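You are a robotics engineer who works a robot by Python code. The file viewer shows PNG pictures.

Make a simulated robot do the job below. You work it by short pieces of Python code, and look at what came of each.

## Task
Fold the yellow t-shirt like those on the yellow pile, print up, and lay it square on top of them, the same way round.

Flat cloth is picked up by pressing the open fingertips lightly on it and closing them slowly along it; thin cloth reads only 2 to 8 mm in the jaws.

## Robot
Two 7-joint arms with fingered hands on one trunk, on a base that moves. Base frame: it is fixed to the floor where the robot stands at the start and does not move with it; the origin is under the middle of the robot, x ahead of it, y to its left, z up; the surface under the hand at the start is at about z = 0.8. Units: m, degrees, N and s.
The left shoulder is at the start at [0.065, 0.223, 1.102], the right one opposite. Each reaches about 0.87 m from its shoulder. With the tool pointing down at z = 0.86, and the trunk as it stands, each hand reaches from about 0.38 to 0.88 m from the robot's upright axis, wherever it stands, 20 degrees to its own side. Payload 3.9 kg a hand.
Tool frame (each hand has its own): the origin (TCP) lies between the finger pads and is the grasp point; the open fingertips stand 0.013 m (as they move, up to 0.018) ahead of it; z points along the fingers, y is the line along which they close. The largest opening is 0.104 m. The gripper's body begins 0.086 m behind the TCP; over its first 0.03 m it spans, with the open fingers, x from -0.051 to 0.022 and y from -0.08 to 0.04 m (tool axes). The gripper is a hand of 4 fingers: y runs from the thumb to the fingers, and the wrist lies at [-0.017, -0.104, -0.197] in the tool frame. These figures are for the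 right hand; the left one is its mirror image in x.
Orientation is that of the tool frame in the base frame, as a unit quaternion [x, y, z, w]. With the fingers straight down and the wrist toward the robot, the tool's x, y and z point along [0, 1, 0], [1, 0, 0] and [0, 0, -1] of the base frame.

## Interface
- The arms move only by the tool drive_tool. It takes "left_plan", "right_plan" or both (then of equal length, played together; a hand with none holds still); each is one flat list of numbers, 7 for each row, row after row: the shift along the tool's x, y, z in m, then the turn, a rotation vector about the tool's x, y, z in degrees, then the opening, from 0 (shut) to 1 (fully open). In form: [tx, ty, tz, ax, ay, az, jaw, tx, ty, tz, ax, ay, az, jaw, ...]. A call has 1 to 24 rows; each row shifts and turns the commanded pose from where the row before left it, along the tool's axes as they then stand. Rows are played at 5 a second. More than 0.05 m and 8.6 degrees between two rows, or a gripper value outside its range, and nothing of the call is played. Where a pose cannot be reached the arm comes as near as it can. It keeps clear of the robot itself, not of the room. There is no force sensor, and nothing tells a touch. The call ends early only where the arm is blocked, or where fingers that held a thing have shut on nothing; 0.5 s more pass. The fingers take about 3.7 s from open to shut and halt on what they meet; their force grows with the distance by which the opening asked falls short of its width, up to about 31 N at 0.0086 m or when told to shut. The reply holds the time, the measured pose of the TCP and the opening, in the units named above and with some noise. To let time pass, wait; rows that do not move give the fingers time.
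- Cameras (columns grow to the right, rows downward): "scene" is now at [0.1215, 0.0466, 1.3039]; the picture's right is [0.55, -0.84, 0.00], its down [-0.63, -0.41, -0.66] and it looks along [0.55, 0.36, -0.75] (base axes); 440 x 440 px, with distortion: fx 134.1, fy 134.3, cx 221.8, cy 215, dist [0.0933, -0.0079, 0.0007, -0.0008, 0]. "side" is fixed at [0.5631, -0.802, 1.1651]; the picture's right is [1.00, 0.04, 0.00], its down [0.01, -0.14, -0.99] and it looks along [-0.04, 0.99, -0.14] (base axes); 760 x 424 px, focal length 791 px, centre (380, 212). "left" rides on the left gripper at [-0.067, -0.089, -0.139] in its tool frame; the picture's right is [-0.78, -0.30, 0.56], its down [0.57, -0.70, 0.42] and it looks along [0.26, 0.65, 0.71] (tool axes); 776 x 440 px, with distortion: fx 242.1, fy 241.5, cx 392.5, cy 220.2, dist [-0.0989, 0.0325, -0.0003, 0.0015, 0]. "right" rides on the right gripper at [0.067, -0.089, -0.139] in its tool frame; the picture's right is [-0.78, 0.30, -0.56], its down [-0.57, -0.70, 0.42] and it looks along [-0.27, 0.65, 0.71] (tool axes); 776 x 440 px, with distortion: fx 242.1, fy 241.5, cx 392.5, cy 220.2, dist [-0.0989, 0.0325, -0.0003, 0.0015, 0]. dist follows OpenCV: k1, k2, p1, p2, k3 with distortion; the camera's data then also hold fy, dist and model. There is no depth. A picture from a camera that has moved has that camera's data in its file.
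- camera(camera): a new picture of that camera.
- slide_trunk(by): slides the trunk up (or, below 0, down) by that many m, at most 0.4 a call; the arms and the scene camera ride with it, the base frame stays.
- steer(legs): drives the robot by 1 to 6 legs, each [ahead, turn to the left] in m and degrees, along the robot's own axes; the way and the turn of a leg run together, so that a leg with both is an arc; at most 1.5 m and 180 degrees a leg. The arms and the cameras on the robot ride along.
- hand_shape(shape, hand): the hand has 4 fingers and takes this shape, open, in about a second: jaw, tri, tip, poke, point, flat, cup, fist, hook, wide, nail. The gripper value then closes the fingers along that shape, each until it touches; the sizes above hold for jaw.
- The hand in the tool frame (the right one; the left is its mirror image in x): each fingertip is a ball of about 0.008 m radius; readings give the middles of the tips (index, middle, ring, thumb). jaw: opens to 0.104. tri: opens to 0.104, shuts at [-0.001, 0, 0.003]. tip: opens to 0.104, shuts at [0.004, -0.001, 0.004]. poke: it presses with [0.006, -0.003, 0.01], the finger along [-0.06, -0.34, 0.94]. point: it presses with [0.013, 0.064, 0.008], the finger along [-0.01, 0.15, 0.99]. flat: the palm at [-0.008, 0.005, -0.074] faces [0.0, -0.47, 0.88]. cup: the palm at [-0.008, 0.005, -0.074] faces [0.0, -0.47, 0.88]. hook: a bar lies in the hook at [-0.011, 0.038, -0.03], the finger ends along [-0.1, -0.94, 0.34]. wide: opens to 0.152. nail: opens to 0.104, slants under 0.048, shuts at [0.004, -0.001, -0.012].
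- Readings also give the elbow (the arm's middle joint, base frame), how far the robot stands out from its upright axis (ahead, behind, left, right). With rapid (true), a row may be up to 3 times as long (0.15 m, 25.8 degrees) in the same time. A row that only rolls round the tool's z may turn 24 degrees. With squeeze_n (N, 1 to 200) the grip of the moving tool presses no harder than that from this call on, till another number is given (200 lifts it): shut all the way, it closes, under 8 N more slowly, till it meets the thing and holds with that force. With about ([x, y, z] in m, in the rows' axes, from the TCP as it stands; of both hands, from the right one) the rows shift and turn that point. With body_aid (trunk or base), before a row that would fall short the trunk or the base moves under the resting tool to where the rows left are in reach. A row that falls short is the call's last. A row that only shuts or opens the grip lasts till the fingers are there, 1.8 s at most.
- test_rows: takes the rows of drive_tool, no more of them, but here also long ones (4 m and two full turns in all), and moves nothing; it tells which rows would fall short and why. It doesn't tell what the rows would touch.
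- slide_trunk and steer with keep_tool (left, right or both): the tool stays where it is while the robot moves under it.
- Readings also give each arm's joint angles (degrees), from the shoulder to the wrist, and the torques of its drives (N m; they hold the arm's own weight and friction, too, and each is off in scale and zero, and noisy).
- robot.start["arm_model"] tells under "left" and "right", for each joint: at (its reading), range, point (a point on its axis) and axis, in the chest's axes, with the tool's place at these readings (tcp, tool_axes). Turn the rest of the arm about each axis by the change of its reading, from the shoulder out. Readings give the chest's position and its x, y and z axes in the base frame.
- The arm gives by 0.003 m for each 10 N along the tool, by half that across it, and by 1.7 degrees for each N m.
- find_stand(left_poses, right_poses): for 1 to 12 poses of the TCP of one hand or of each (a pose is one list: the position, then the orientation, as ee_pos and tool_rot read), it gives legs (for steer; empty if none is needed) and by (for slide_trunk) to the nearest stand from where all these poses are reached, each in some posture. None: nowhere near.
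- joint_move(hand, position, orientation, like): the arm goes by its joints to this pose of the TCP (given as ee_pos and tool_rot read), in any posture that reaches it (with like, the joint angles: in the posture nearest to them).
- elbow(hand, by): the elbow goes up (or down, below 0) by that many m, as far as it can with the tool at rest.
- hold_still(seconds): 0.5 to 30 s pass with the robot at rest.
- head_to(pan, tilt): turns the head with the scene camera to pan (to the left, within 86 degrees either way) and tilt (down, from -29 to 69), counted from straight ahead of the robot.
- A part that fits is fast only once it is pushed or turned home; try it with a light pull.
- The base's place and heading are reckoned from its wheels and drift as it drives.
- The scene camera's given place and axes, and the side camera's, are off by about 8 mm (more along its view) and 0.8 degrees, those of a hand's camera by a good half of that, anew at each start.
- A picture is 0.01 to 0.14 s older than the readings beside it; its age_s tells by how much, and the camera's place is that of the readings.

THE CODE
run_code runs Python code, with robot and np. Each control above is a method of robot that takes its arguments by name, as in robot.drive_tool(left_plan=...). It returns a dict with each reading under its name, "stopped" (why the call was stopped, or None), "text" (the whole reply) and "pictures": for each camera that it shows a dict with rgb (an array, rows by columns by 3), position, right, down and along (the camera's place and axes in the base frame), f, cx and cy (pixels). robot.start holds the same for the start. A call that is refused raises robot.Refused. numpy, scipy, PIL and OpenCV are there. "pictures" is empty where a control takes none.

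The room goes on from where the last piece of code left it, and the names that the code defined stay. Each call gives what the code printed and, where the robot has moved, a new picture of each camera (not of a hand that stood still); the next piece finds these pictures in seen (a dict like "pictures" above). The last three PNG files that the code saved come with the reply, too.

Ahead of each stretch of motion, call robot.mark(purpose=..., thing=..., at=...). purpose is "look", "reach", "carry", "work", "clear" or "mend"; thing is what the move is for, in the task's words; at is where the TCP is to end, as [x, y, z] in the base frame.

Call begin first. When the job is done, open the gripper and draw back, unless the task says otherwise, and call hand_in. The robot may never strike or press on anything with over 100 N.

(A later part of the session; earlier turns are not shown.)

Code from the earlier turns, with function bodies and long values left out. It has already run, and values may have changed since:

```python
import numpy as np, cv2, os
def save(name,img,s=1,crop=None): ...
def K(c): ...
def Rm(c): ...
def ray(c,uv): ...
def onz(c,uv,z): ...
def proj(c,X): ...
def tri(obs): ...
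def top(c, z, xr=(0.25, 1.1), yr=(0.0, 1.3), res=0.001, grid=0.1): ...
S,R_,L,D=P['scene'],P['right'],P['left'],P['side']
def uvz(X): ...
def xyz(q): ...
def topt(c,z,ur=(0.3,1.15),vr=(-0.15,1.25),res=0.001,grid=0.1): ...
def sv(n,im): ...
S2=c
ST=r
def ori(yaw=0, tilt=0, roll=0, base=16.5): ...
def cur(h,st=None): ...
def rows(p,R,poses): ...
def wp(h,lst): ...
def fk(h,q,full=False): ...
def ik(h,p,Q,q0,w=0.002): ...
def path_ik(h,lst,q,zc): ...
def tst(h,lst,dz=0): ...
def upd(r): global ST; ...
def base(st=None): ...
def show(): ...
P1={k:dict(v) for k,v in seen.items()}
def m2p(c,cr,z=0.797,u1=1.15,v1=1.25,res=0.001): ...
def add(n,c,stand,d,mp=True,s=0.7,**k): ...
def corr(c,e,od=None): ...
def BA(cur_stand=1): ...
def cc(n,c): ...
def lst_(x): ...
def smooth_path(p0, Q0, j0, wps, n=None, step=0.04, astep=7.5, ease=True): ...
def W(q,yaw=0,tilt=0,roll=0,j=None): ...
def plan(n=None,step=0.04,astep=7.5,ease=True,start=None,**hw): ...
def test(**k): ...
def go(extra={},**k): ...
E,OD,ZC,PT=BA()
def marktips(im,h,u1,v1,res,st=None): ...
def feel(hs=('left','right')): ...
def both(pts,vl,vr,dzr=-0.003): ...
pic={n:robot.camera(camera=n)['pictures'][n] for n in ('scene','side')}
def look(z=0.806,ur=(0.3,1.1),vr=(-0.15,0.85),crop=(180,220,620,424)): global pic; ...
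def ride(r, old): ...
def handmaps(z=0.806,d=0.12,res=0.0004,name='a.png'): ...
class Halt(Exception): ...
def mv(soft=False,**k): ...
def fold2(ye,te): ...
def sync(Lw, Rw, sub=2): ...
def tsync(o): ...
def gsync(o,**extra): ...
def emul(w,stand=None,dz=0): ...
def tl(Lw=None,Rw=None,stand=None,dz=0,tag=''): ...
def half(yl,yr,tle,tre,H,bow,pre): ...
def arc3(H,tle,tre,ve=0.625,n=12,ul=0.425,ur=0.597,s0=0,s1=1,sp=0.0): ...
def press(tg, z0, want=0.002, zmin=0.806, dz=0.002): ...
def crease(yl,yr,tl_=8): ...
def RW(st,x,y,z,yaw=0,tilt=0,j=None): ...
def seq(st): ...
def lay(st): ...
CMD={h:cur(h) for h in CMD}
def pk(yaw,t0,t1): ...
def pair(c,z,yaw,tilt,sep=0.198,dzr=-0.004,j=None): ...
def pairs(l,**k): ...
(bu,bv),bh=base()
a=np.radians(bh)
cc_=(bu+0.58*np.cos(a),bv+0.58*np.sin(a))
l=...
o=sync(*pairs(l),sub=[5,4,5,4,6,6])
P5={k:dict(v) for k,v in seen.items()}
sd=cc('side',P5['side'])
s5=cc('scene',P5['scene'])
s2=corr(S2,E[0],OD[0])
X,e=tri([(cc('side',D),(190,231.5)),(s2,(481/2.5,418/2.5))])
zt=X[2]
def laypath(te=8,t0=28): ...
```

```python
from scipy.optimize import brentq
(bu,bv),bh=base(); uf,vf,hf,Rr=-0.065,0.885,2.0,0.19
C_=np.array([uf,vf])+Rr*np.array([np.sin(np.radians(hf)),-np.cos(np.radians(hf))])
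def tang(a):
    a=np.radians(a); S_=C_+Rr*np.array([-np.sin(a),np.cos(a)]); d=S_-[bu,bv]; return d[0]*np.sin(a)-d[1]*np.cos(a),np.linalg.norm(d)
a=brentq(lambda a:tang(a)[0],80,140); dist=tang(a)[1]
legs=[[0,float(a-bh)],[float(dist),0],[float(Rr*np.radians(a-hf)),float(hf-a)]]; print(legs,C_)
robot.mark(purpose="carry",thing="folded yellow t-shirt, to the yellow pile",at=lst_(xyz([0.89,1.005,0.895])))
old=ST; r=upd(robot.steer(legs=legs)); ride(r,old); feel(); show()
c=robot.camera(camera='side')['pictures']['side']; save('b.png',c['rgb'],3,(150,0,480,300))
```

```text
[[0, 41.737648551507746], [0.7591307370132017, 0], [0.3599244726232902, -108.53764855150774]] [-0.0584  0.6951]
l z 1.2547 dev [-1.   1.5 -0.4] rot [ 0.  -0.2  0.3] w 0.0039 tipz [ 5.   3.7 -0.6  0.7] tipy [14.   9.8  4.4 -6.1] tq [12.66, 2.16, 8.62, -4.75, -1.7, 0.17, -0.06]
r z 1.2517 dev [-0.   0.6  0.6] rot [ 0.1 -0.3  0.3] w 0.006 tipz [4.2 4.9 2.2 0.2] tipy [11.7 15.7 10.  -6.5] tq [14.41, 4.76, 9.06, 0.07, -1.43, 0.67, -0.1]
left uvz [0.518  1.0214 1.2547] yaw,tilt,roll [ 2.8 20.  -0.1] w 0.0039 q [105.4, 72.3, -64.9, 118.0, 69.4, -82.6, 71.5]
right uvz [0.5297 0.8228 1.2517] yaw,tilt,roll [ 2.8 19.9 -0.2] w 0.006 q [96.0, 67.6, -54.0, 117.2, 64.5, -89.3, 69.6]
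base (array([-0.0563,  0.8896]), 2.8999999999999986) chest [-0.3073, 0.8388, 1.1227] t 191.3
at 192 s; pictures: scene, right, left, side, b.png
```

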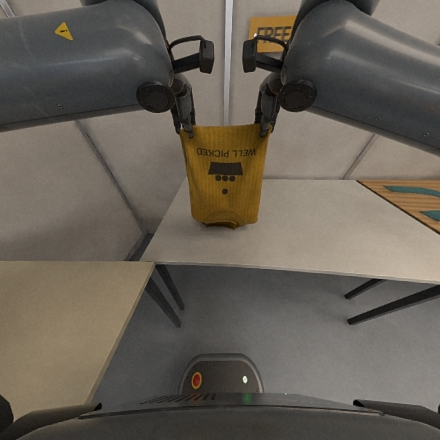

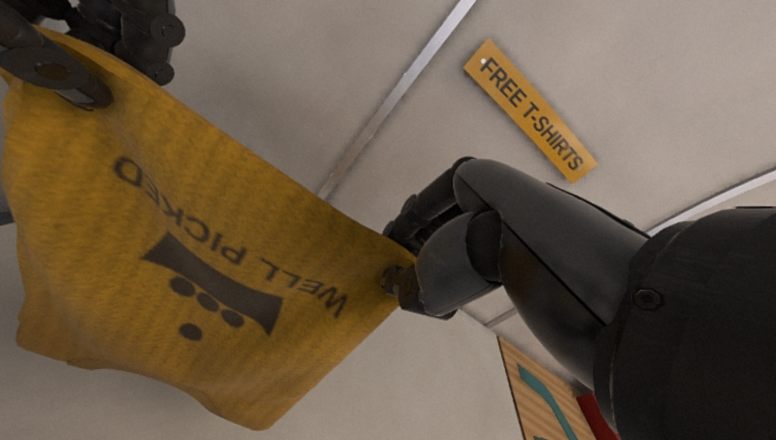

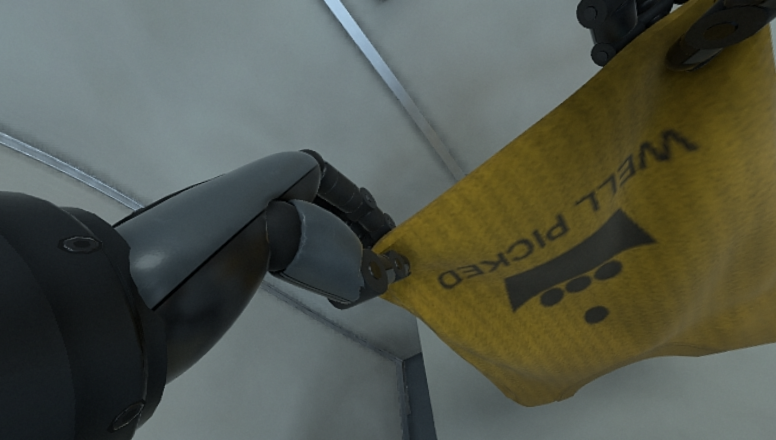

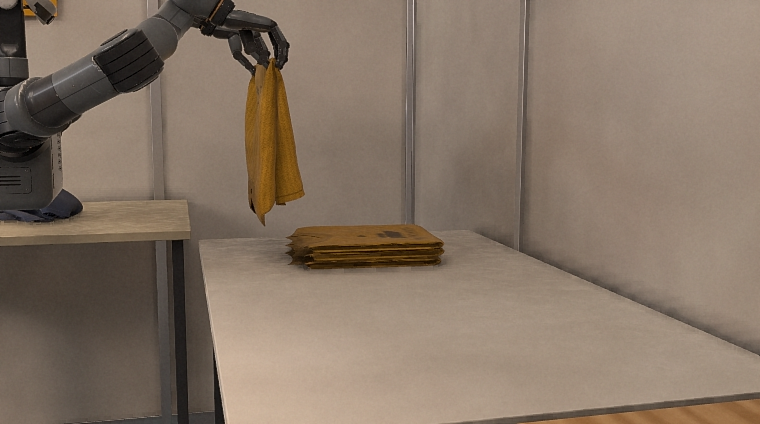

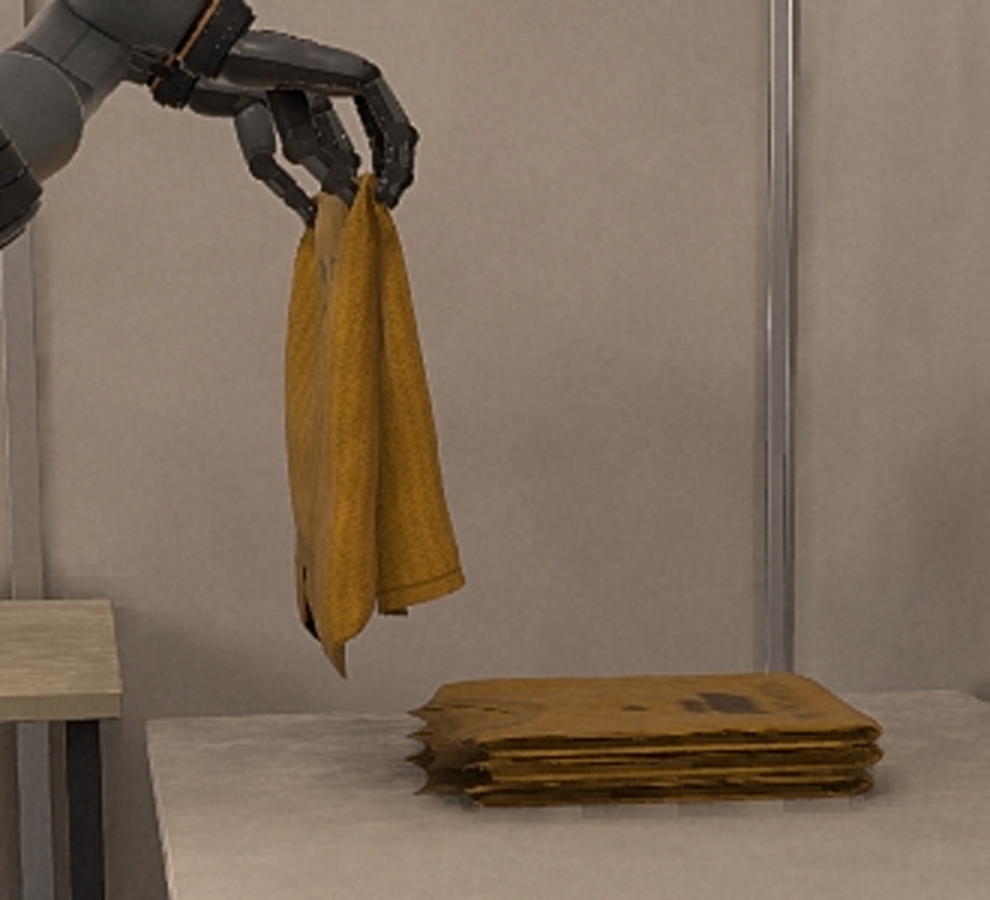

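```python
look(z=0.802,ur=(0.25,1.2),vr=(0.3,1.4),crop=(200,0,480,300))
s6=cc('scene',pic['scene']); sd=cc('side',pic['side'])
save('c.png',pic['scene']['rgb'],8,(165,110,295,245))
for h in ('left','right'):
    p,Q=cur(h); T=p+Q.apply(ST[h+'_fingertips']); print(h,proj(sd,T).round(1).tolist())
# table corners as seen now and from the earlier stand
for nm,c,px in (('now near-left',s6,(140.5,260)),('now far-left',s6,(186,178)),('now far-right',s6,(356,180))):
    print(nm,uvz(onz(c,px,0.802)))
sb=cc('side',D)
print('side near-left',uvz(onz(sb,(199,239.5),0.802)))
s1=cc('scene',P1['scene']); print('before far-left',uvz(onz(s1,(92,195),0.802)),'far-right',uvz(onz(s1,(275,197),0.802)))
```

```text
left [[268.7, 69.7], [265.6, 70.1], [261.8, 69.4], [260.2, 70.7]]
right [[282.1, 67.6], [285.4, 66.9], [284.1, 66.1], [274.6, 68.3]]
now near-left [0.3763 1.2593 0.802 ]
now far-left [1.1295 1.2573 0.802 ]
now far-right [ 1.1543 -0.0927  0.802 ]
side near-left [0.3648 1.2616 0.802 ]
before far-left [1.1583 1.2639 0.802 ] far-right [ 1.1539 -0.1096  0.802 ]
at 192 s; pictures: a.png, b.png, c.png
```

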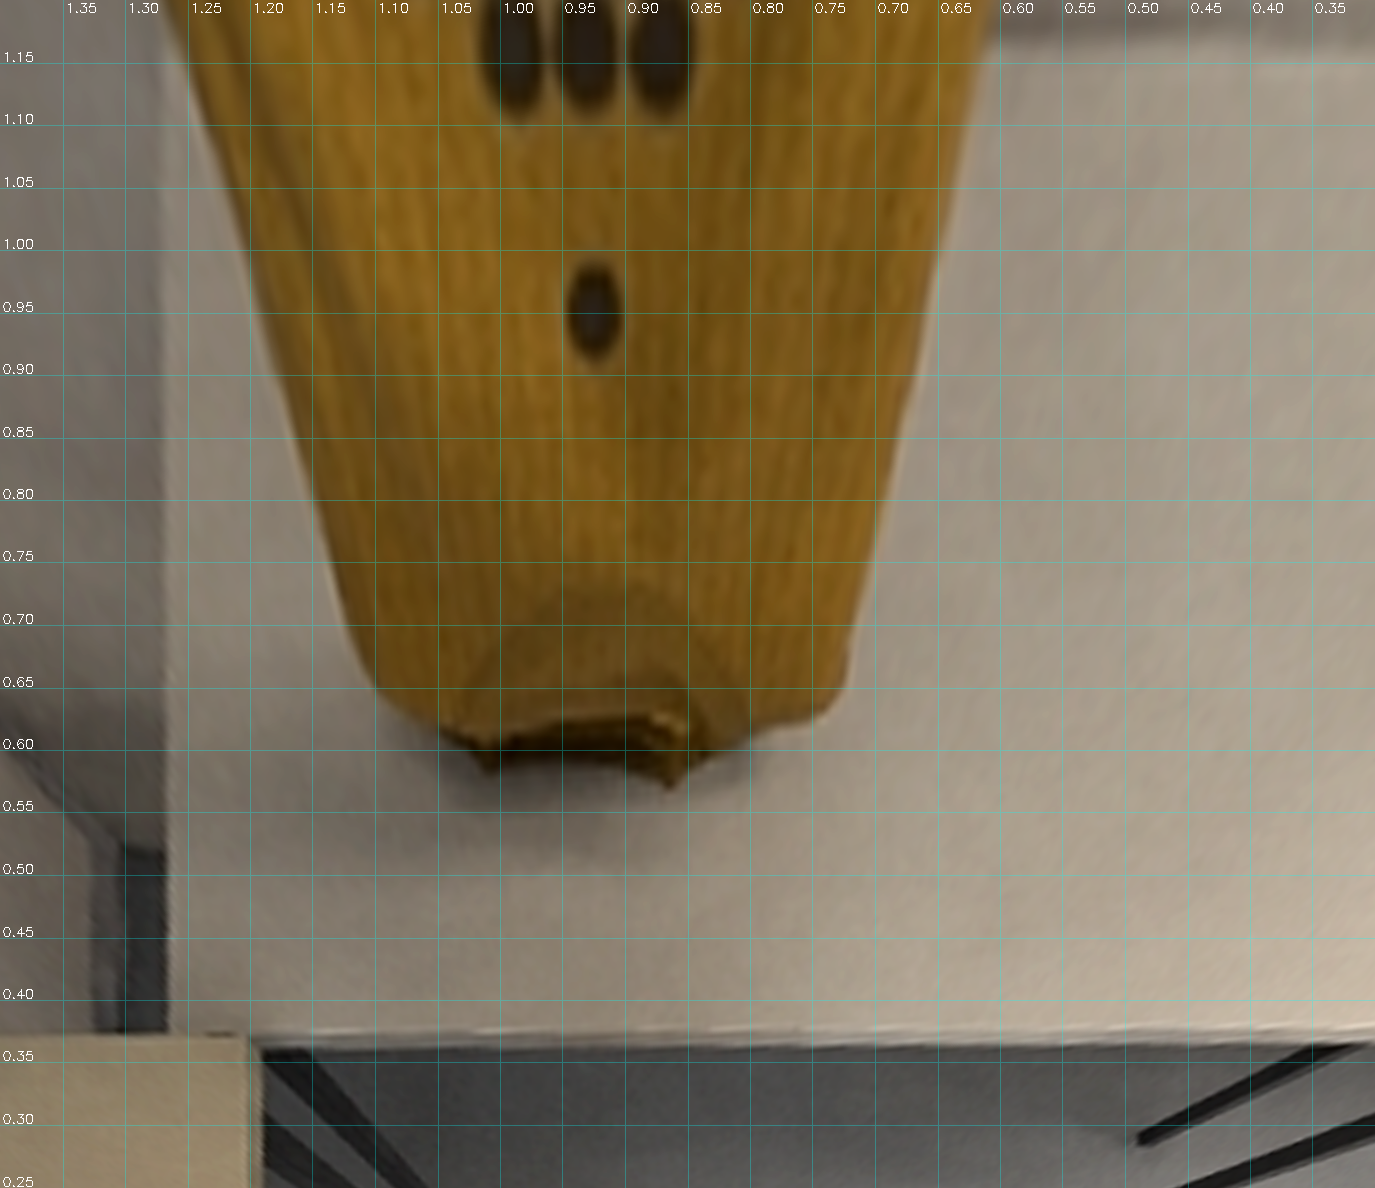

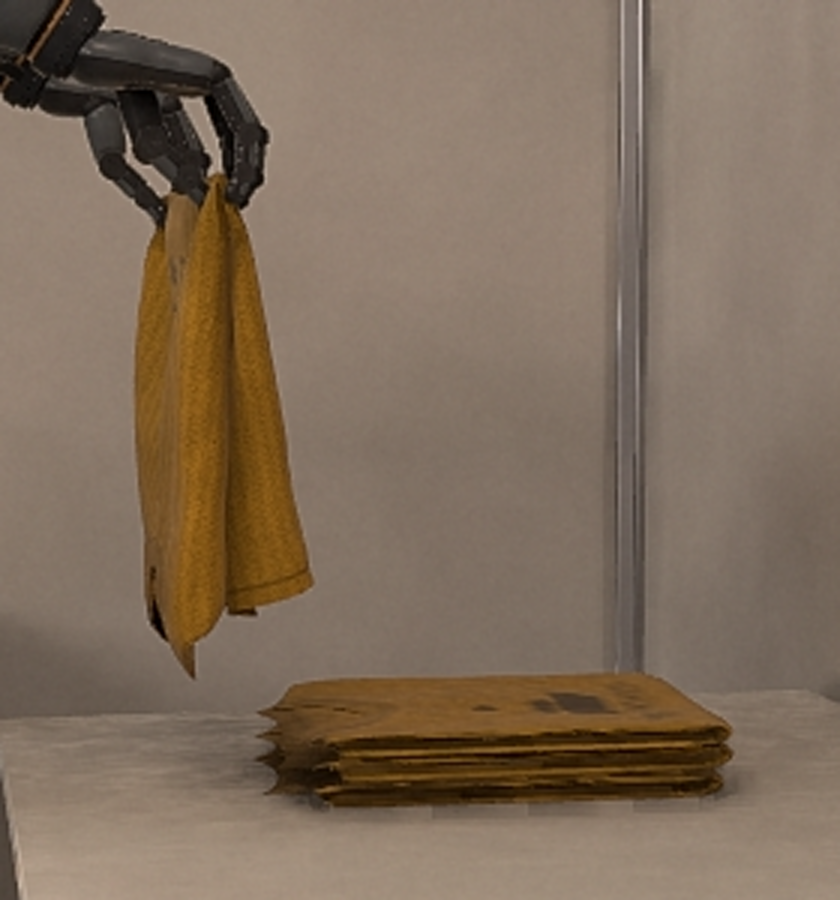

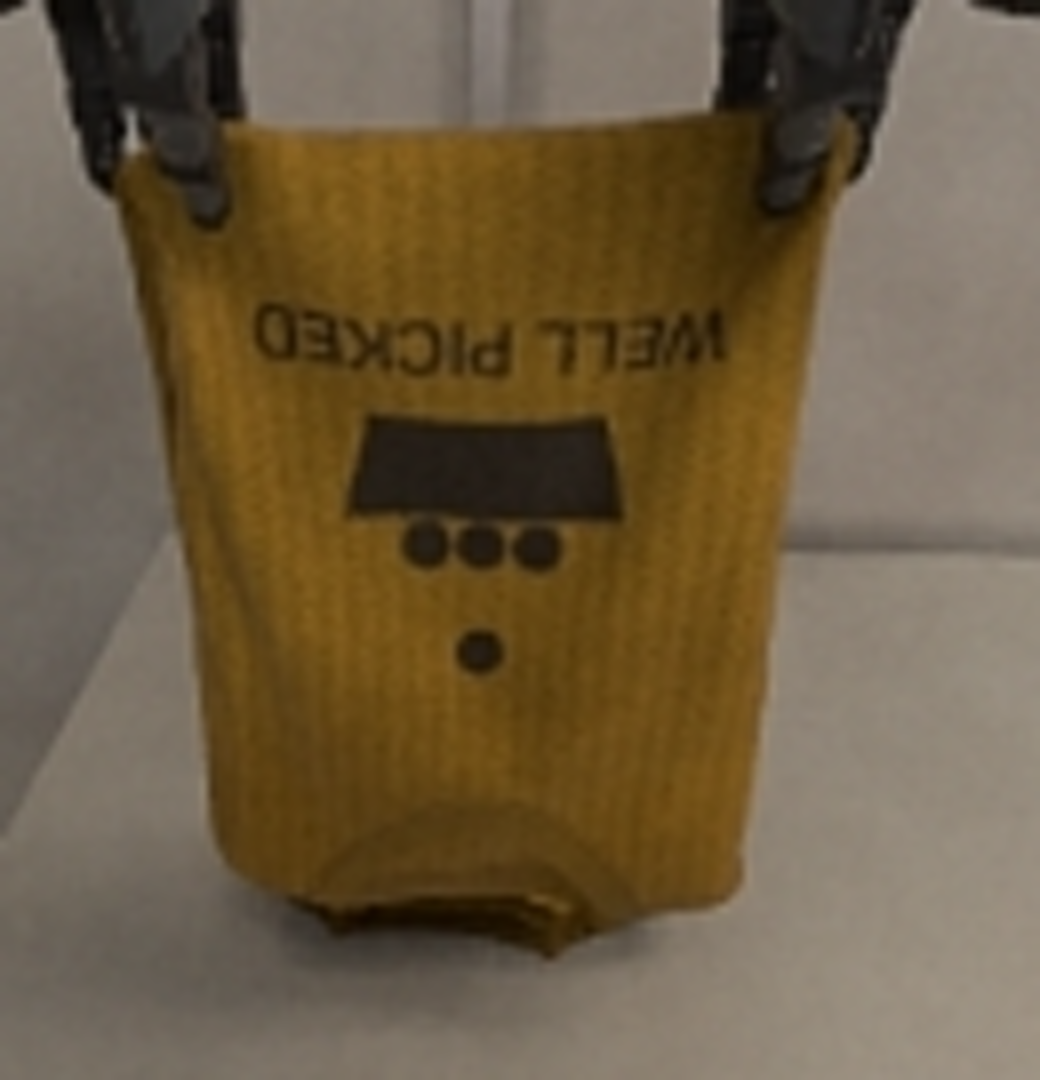

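```python
l=[((0.495,0.929),1.215,-1,20),((0.485,0.932),1.18,-3,19),((0.51,0.932),1.15,-3,18),((0.58,0.928),1.14,-3,16),((0.65,0.925),1.12,-3,14),((0.70,0.922),1.09,-3,12)]
o=sync(*pairs(l,sep=0.2,dzr=-0.003),sub=[4,3,3,4,4,4])
if tsync(o):
    gsync(o); feel(); show()
    look(z=0.865,ur=(0.4,1.0),vr=(0.65,1.2),crop=(230,60,480,300))
    save('b.png',pic['side']['rgb'],5,(240,90,470,290))
```

```text
22 ['every row is in reach']
l z 1.0891 dev [-0.   0.5 -0.9] rot [-0.3 -0.   0.2] w 0.003 tipz [ 5.   3.7 -0.4  2.6] tipy [14.   9.8  2.8 -5.1] tq [19.09, 5.3, 9.56, -3.1, -1.51, 0.42, -0.08]
r z 1.0863 dev [-0.3 -0.8 -0.7] rot [ 0.  -0.4  0.2] w 0.006 tipz [ 4.2  4.9  1.1 -0.5] tipy [11.7 15.7 10.  -5. ] tq [19.42, 7.46, 10.2, 1.82, -1.55, 0.59, -0.13]
left uvz [0.7052 1.0224 1.0891] yaw,tilt,roll [-3.2 12.3  0. ] w 0.003 q [92.7, 49.1, -75.7, 80.3, 62.9, -59.2, 54.1]
right uvz [0.6945 0.8214 1.0863] yaw,tilt,roll [-3.2 12.  -0.3] w 0.006 q [88.1, 49.8, -70.0, 86.2, 53.2, -72.4, 66.5]
base (array([-0.0563,  0.8896]), 2.8000000000000007) chest [-0.3075, 0.839, 1.122] t 197.7
at 198 s; pictures: scene, right, left, side, a.png, b.png
```

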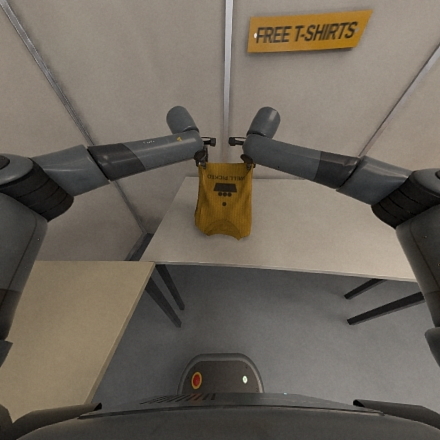

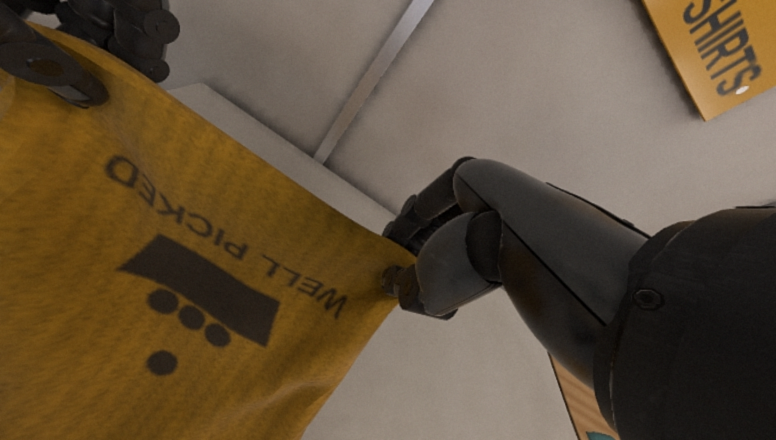

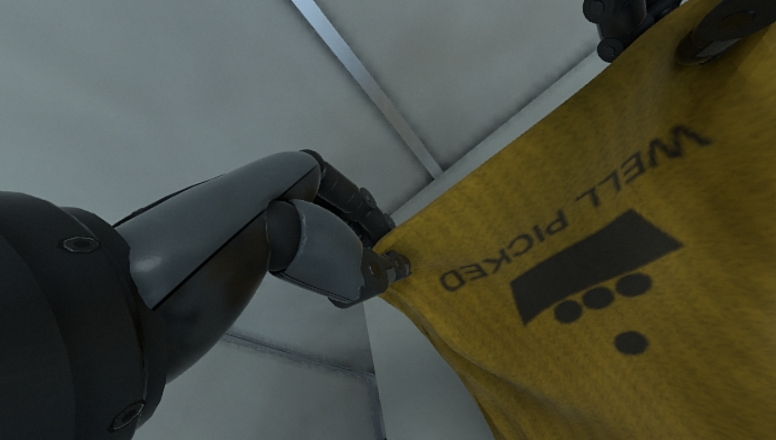

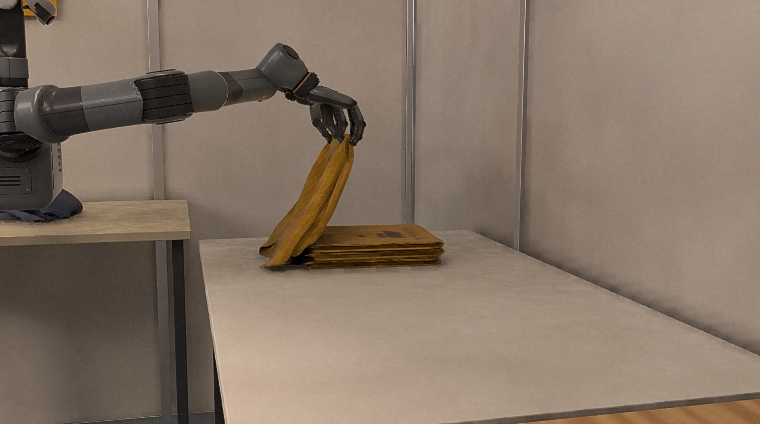

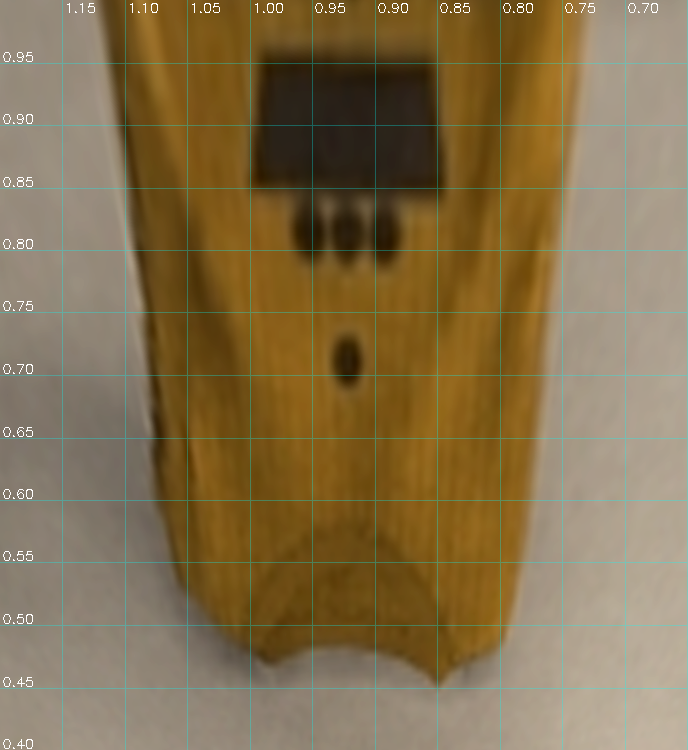

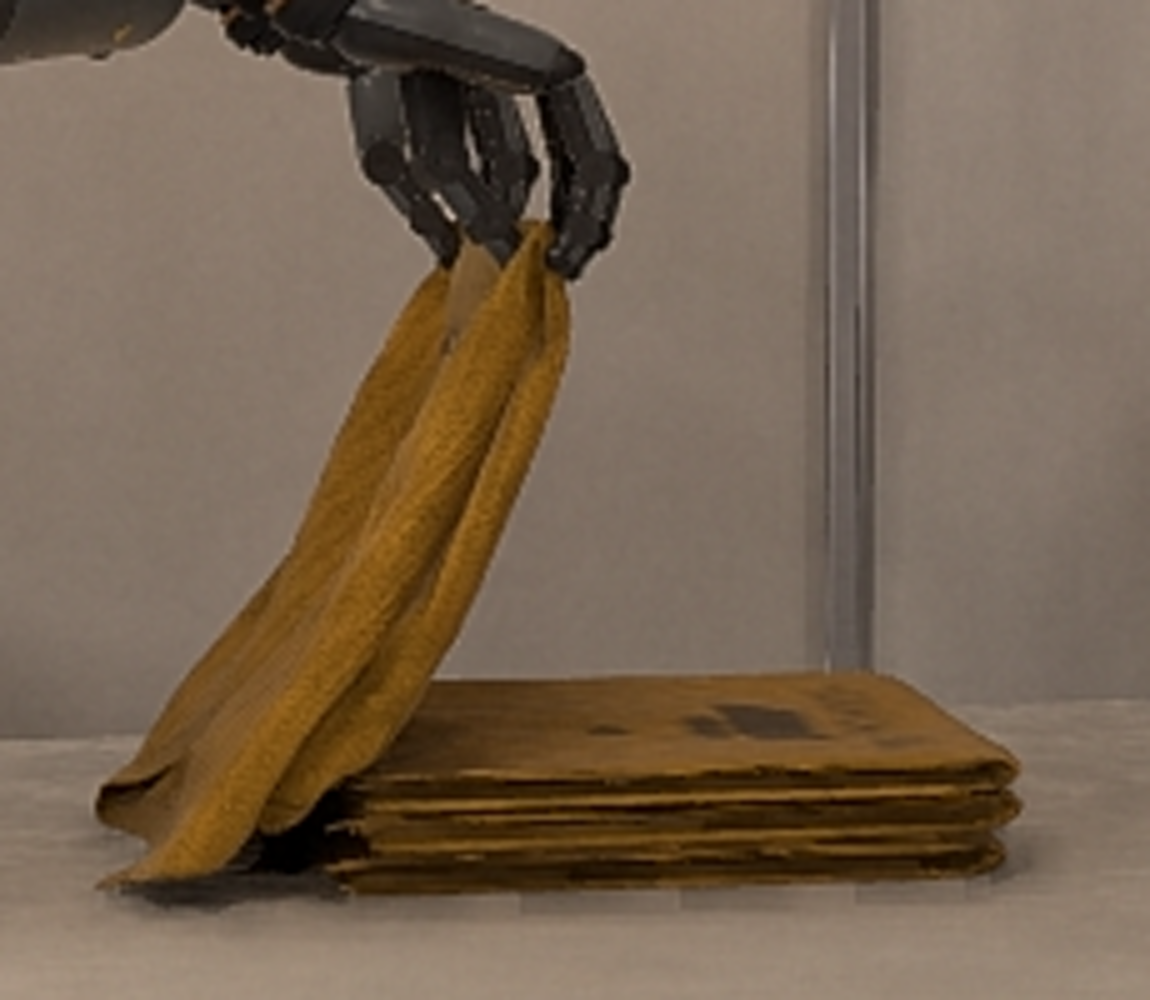

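```python
r=upd(robot.steer(legs=[[0.2,0]],keep_tool='both')); feel(); show()
for l_ in r['text'].split('\n'):
    if 'short' in l_: print(l_)
CMD={h:cur(h) for h in CMD}
l=[((0.77,0.918),1.04,-3,9),((0.84,0.914),0.975,-3,5),((0.875,0.912),0.925,-3,2),((0.89,0.911),0.905,-3,0)]
o=sync(*pairs(l,sep=0.2,dzr=-0.003),sub=[5,5,4,3])
if not r.get('stopped') and tsync(o):
    gsync(o); feel(); show()
    look(z=0.88,ur=(0.45,1.05),vr=(0.65,1.2))
    save('b.png',pic['side']['rgb'],5,(240,130,490,290))
```

```text
l z 1.0893 dev [-1.5  0.9 -0.7] rot [-0.2  0.1  0.5] w 0.003 tipz [ 5.   3.7 -0.4  2.6] tipy [14.   9.8  2.8 -5.1] tq [12.17, 3.42, 9.74, -2.94, -1.75, 0.06, -0.03]
r z 1.0870 dev [-1.5  0.5 -0. ] rot [ 0.2 -0.4  0.2] w 0.006 tipz [ 4.2  4.9  1.1 -0.5] tipy [11.7 15.7 10.  -5. ] tq [13.64, 4.19, 9.44, 0.28, -1.44, 0.3, -0.16]
left uvz [0.7038 1.0227 1.0893] yaw,tilt,roll [-3.5 12.2  0.2] w 0.003 q [89.4, 75.0, -70.6, 130.5, 59.4, -72.2, 76.8]
right uvz [0.6933 0.8227 1.087 ] yaw,tilt,roll [-3.2 11.8 -0.3] w 0.006 q [82.5, 72.3, -62.2, 134.0, 56.5, -88.7, 86.5]
base (array([0.1449, 0.901 ]), 3.0) chest [-0.1204, 0.9059, 1.1223] t 202.7
17 ['every row is in reach']
l z 0.9049 dev [ 0.1 -0.5 -0.1] rot [-0.1 -0.1 -0.1] w 0.0025 tipz [ 5.   3.7 -0.4  2.1] tipy [14.   9.8  2.8 -7.3] tq [20.11, 4.97, 9.14, -2.24, -1.45, 0.38, -0.13]
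r z 0.9025 dev [-0.1 -0.5  0.5] rot [-0.4  0.3  0.1] w 0.0057 tipz [ 4.2  5.5  1.5 -0.1] tipy [11.7 15.   9.1 -5.6] tq [19.26, 7.22, 9.7, 2.88, -1.36, 0.59, -0.11]
left uvz [0.8953 1.0103 0.9049] yaw,tilt,roll [-2.9  0.1 -0.1] w 0.0025 q [82.7, 37.9, -82.4, 71.2, 62.7, -54.5, 55.6]
right uvz [0.8847 0.8106 0.9025] yaw,tilt,roll [-3.1  0.4  0.3] w 0.0057 q [74.3, 46.5, -74.2, 82.1, 52.3, -63.9, 66.6]
base (array([0.1448, 0.901 ]), 3.0) chest [-0.1203, 0.9058, 1.1227] t 207.0
at 207 s; pictures: scene, right, left, side, a.png, b.png
```

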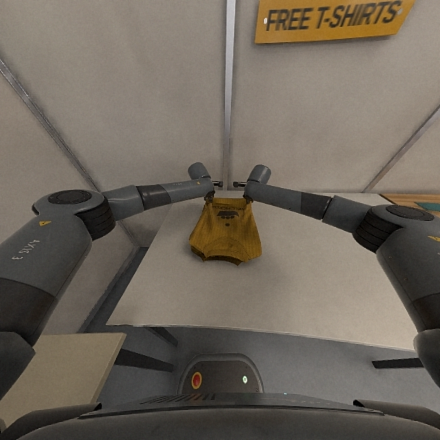

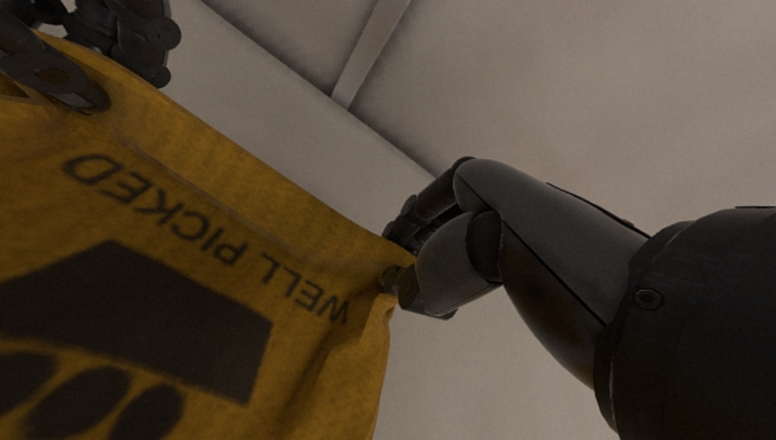

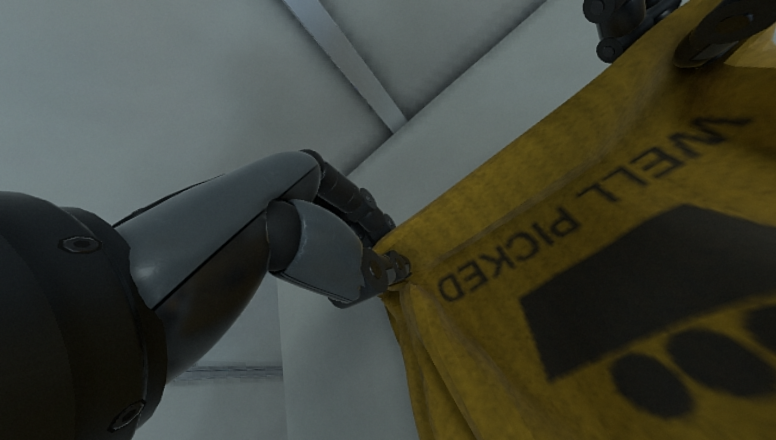

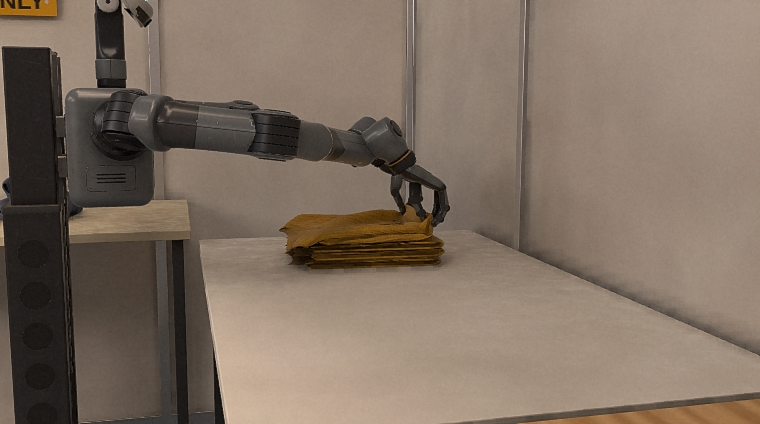

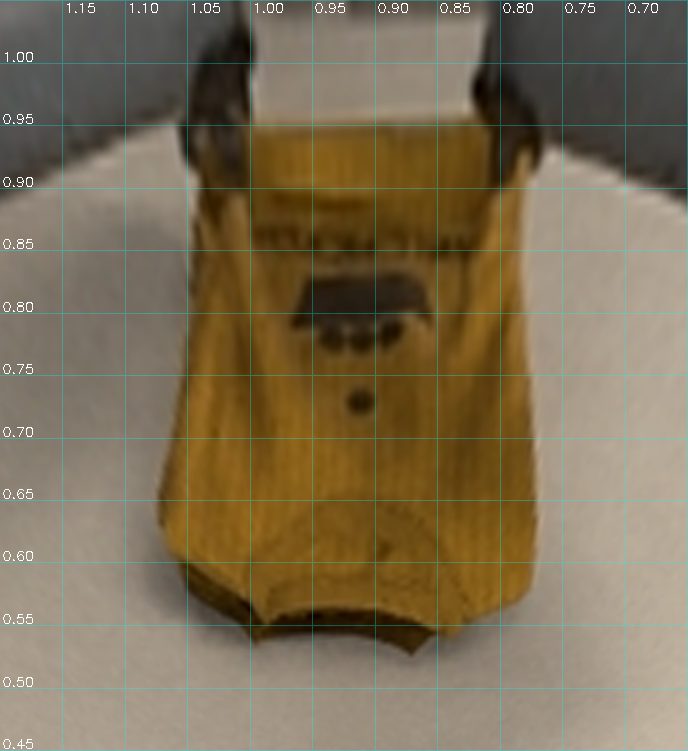

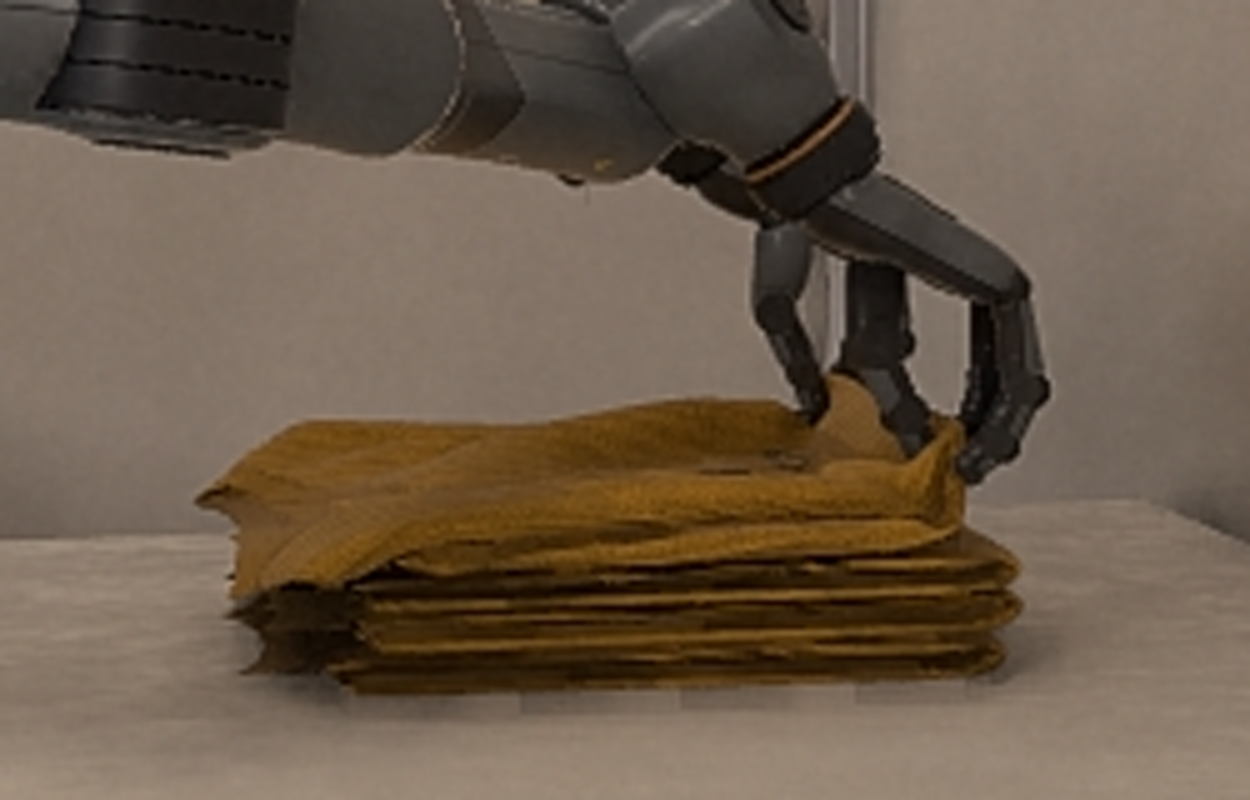

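```python
for te in (-10,-6,-3,0):
    l=[((0.905,0.9105),0.897,-3,te/2),((0.918,0.910),0.887,-3,te)]
    o=sync(*pairs(l,sep=0.204,dzr=-0.003),sub=[3,3])
    if tsync(o):
        gsync(o); feel(); show()
        look(z=0.88,ur=(0.45,1.05),vr=(0.65,1.2))
        save('b.png',pic['side']['rgb'],6,(260,170,480,285)); break
```

```text
6 ['every row is in reach']
l z 0.8901 dev [-1.5 -1.3  3.1] rot [-0.   0.1  0.2] w 0.0023 tipz [ 5.   3.7 -0.4  2.1] tipy [14.   9.8  2.8 -7.3] tq [18.05, 6.47, 2.41, -3.15, -1.63, 0.54, -0.1]
r z 0.8857 dev [-1.6 -1.   1.7] rot [-0.2  0.  -0.1] w 0.0053 tipz [4.2 5.5 1.5 0.3] tipy [11.7 15.   9.1 -6.6] tq [19.9, 7.7, 7.22, 1.53, -1.43, 0.61, -0.16]
left uvz [0.9219 1.0106 0.8901] yaw,tilt,roll [ -3.2 -10.    0. ] w 0.0023 q [87.4, 14.2, -78.5, 27.0, 81.8, -59.9, 26.4]
right uvz [0.9111 0.8072 0.8857] yaw,tilt,roll [-2.9 -9.8  0. ] w 0.0053 q [79.5, 34.6, -74.9, 57.8, 68.0, -65.2, 49.8]
base (array([0.1448, 0.901 ]), 3.0) chest [-0.1213, 0.9045, 1.1204] t 208.6
at 209 s; pictures: scene, right, left, side, a.png, b.png
```

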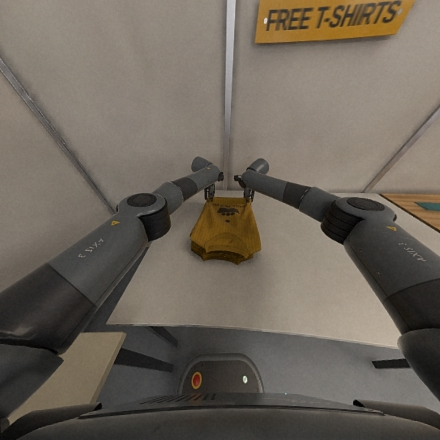

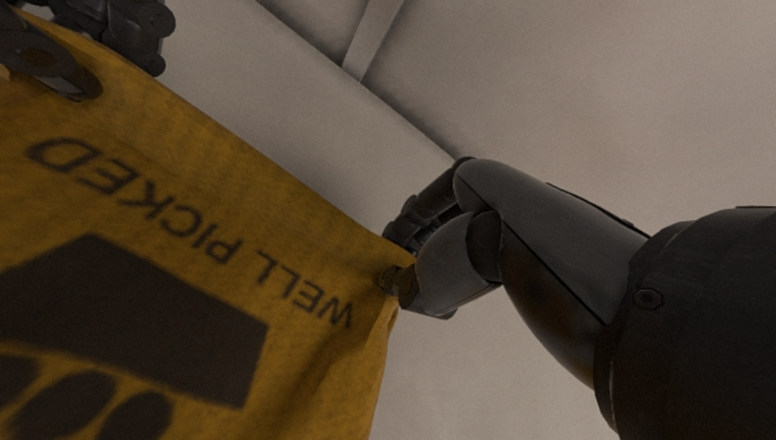

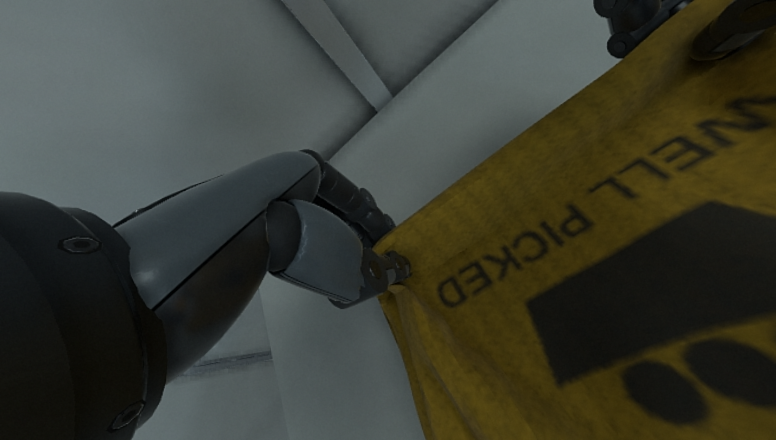

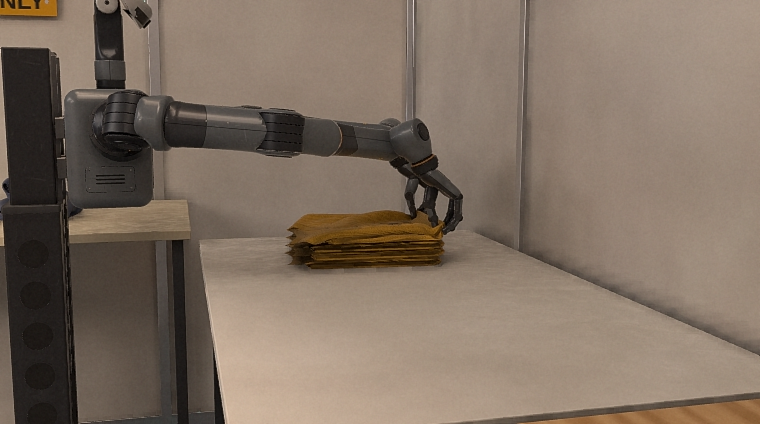

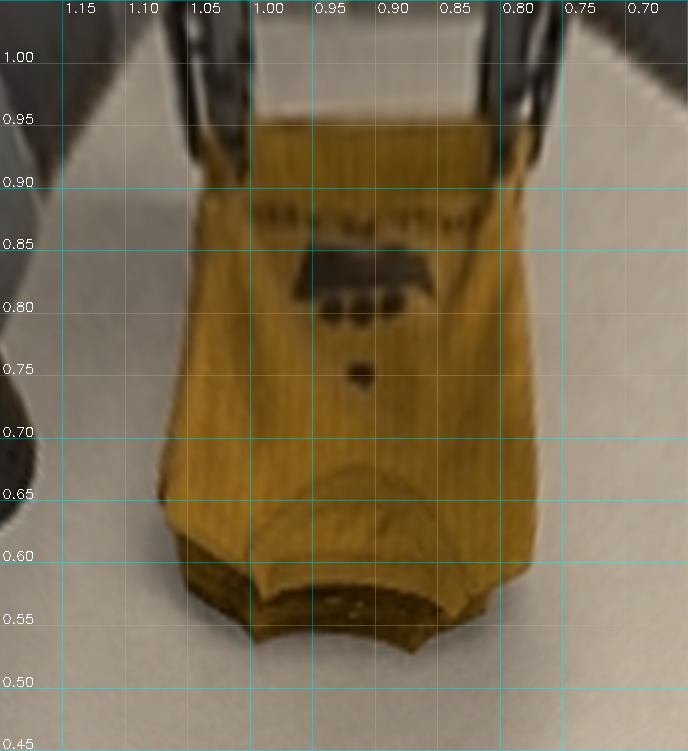

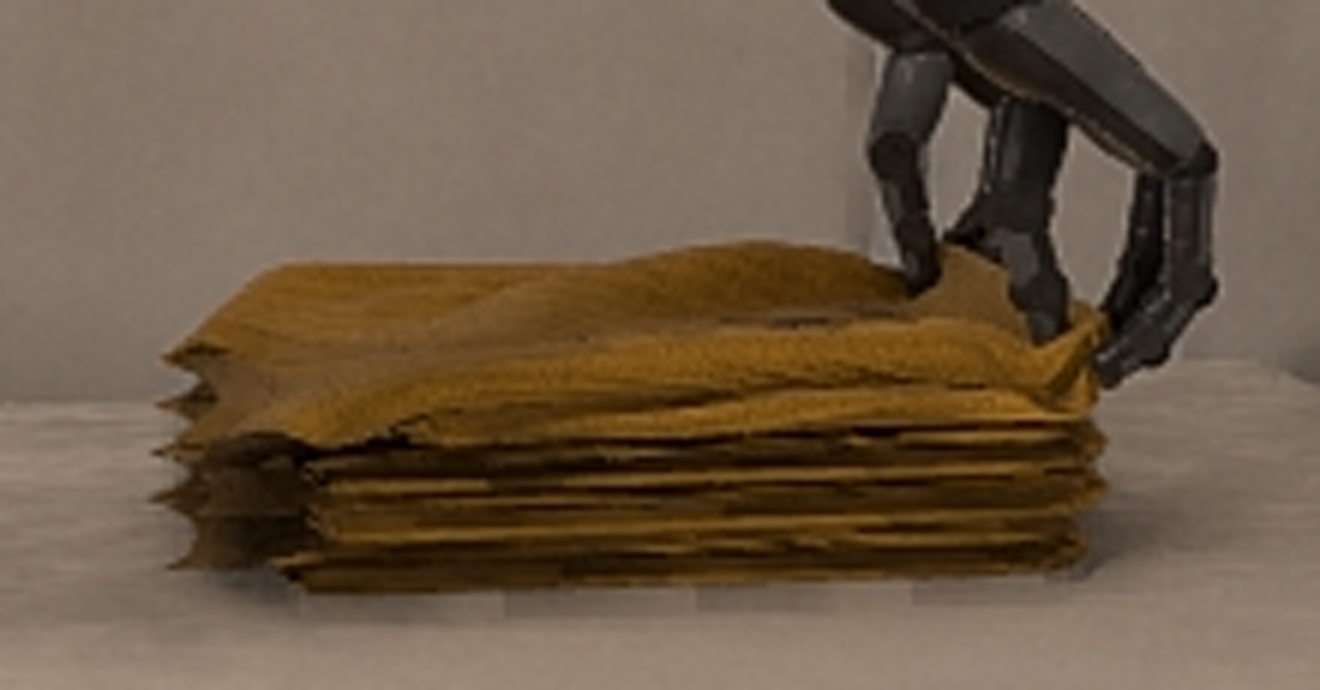

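```python
robot.mark(purpose="clear",thing="folded yellow t-shirt on the pile",at=lst_(xyz([0.88,1.04,0.98])))
a=pair((0.920,0.910),0.893,-3,-6,sep=0.204,dzr=-0.003,j=0.08); b=pair((0.932,0.9095),0.895,-3,0,sep=0.204,dzr=-0.003,j=0.33)
c_=pair((0.934,0.9095),0.925,-3,4,sep=0.208,dzr=-0.003,j=0.4); d=pair((0.90,0.911),0.965,-3,8,sep=0.25,dzr=-0.003,j=0.55)
o=sync([x[0] for x in (a,b,c_,d)],[x[1] for x in (a,b,c_,d)],sub=[3,5,4,4])
if tsync(o):
    gsync(o); feel(); show()
    look(z=0.88,ur=(0.45,1.05),vr=(0.65,1.2))
    save('b.png',pic['side']['rgb'],6,(260,170,480,285))
```

```text
16 ['every row is in reach']
l z 0.9652 dev [-0.1 -1.   0.2] rot [-0.1 -0.1 -0.1] w 0.0559 tipz [ 4.2  4.1 -0.5  3.1] tipy [ 35.8  35.7  35.6 -37.2] tq [18.63, 5.14, 9.91, -1.87, -1.23, 0.35, -0.08]
r z 0.9624 dev [ 0.  -0.7  0.4] rot [-0.2  0.2  0.2] w 0.0568 tipz [4.4 4.  0.3 3.1] tipy [ 36.2  36.   36.6 -36.6] tq [18.66, 5.79, 10.06, 2.96, -1.1, 0.67, -0.14]
left uvz [0.9064 1.0349 0.9652] yaw,tilt,roll [-2.9  8.1 -0.1] w 0.0559 q [84.6, 45.5, -81.3, 78.4, 57.6, -52.4, 58.8]
right uvz [0.8935 0.7855 0.9624] yaw,tilt,roll [-3.2  8.2  0.2] w 0.0568 q [76.7, 53.9, -74.0, 89.1, 48.4, -62.6, 69.2]
base (array([0.1448, 0.901 ]), 3.0) chest [-0.1203, 0.9059, 1.122] t 212.6
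at 213 s; pictures: scene, right, left, side, a.png, b.png
```

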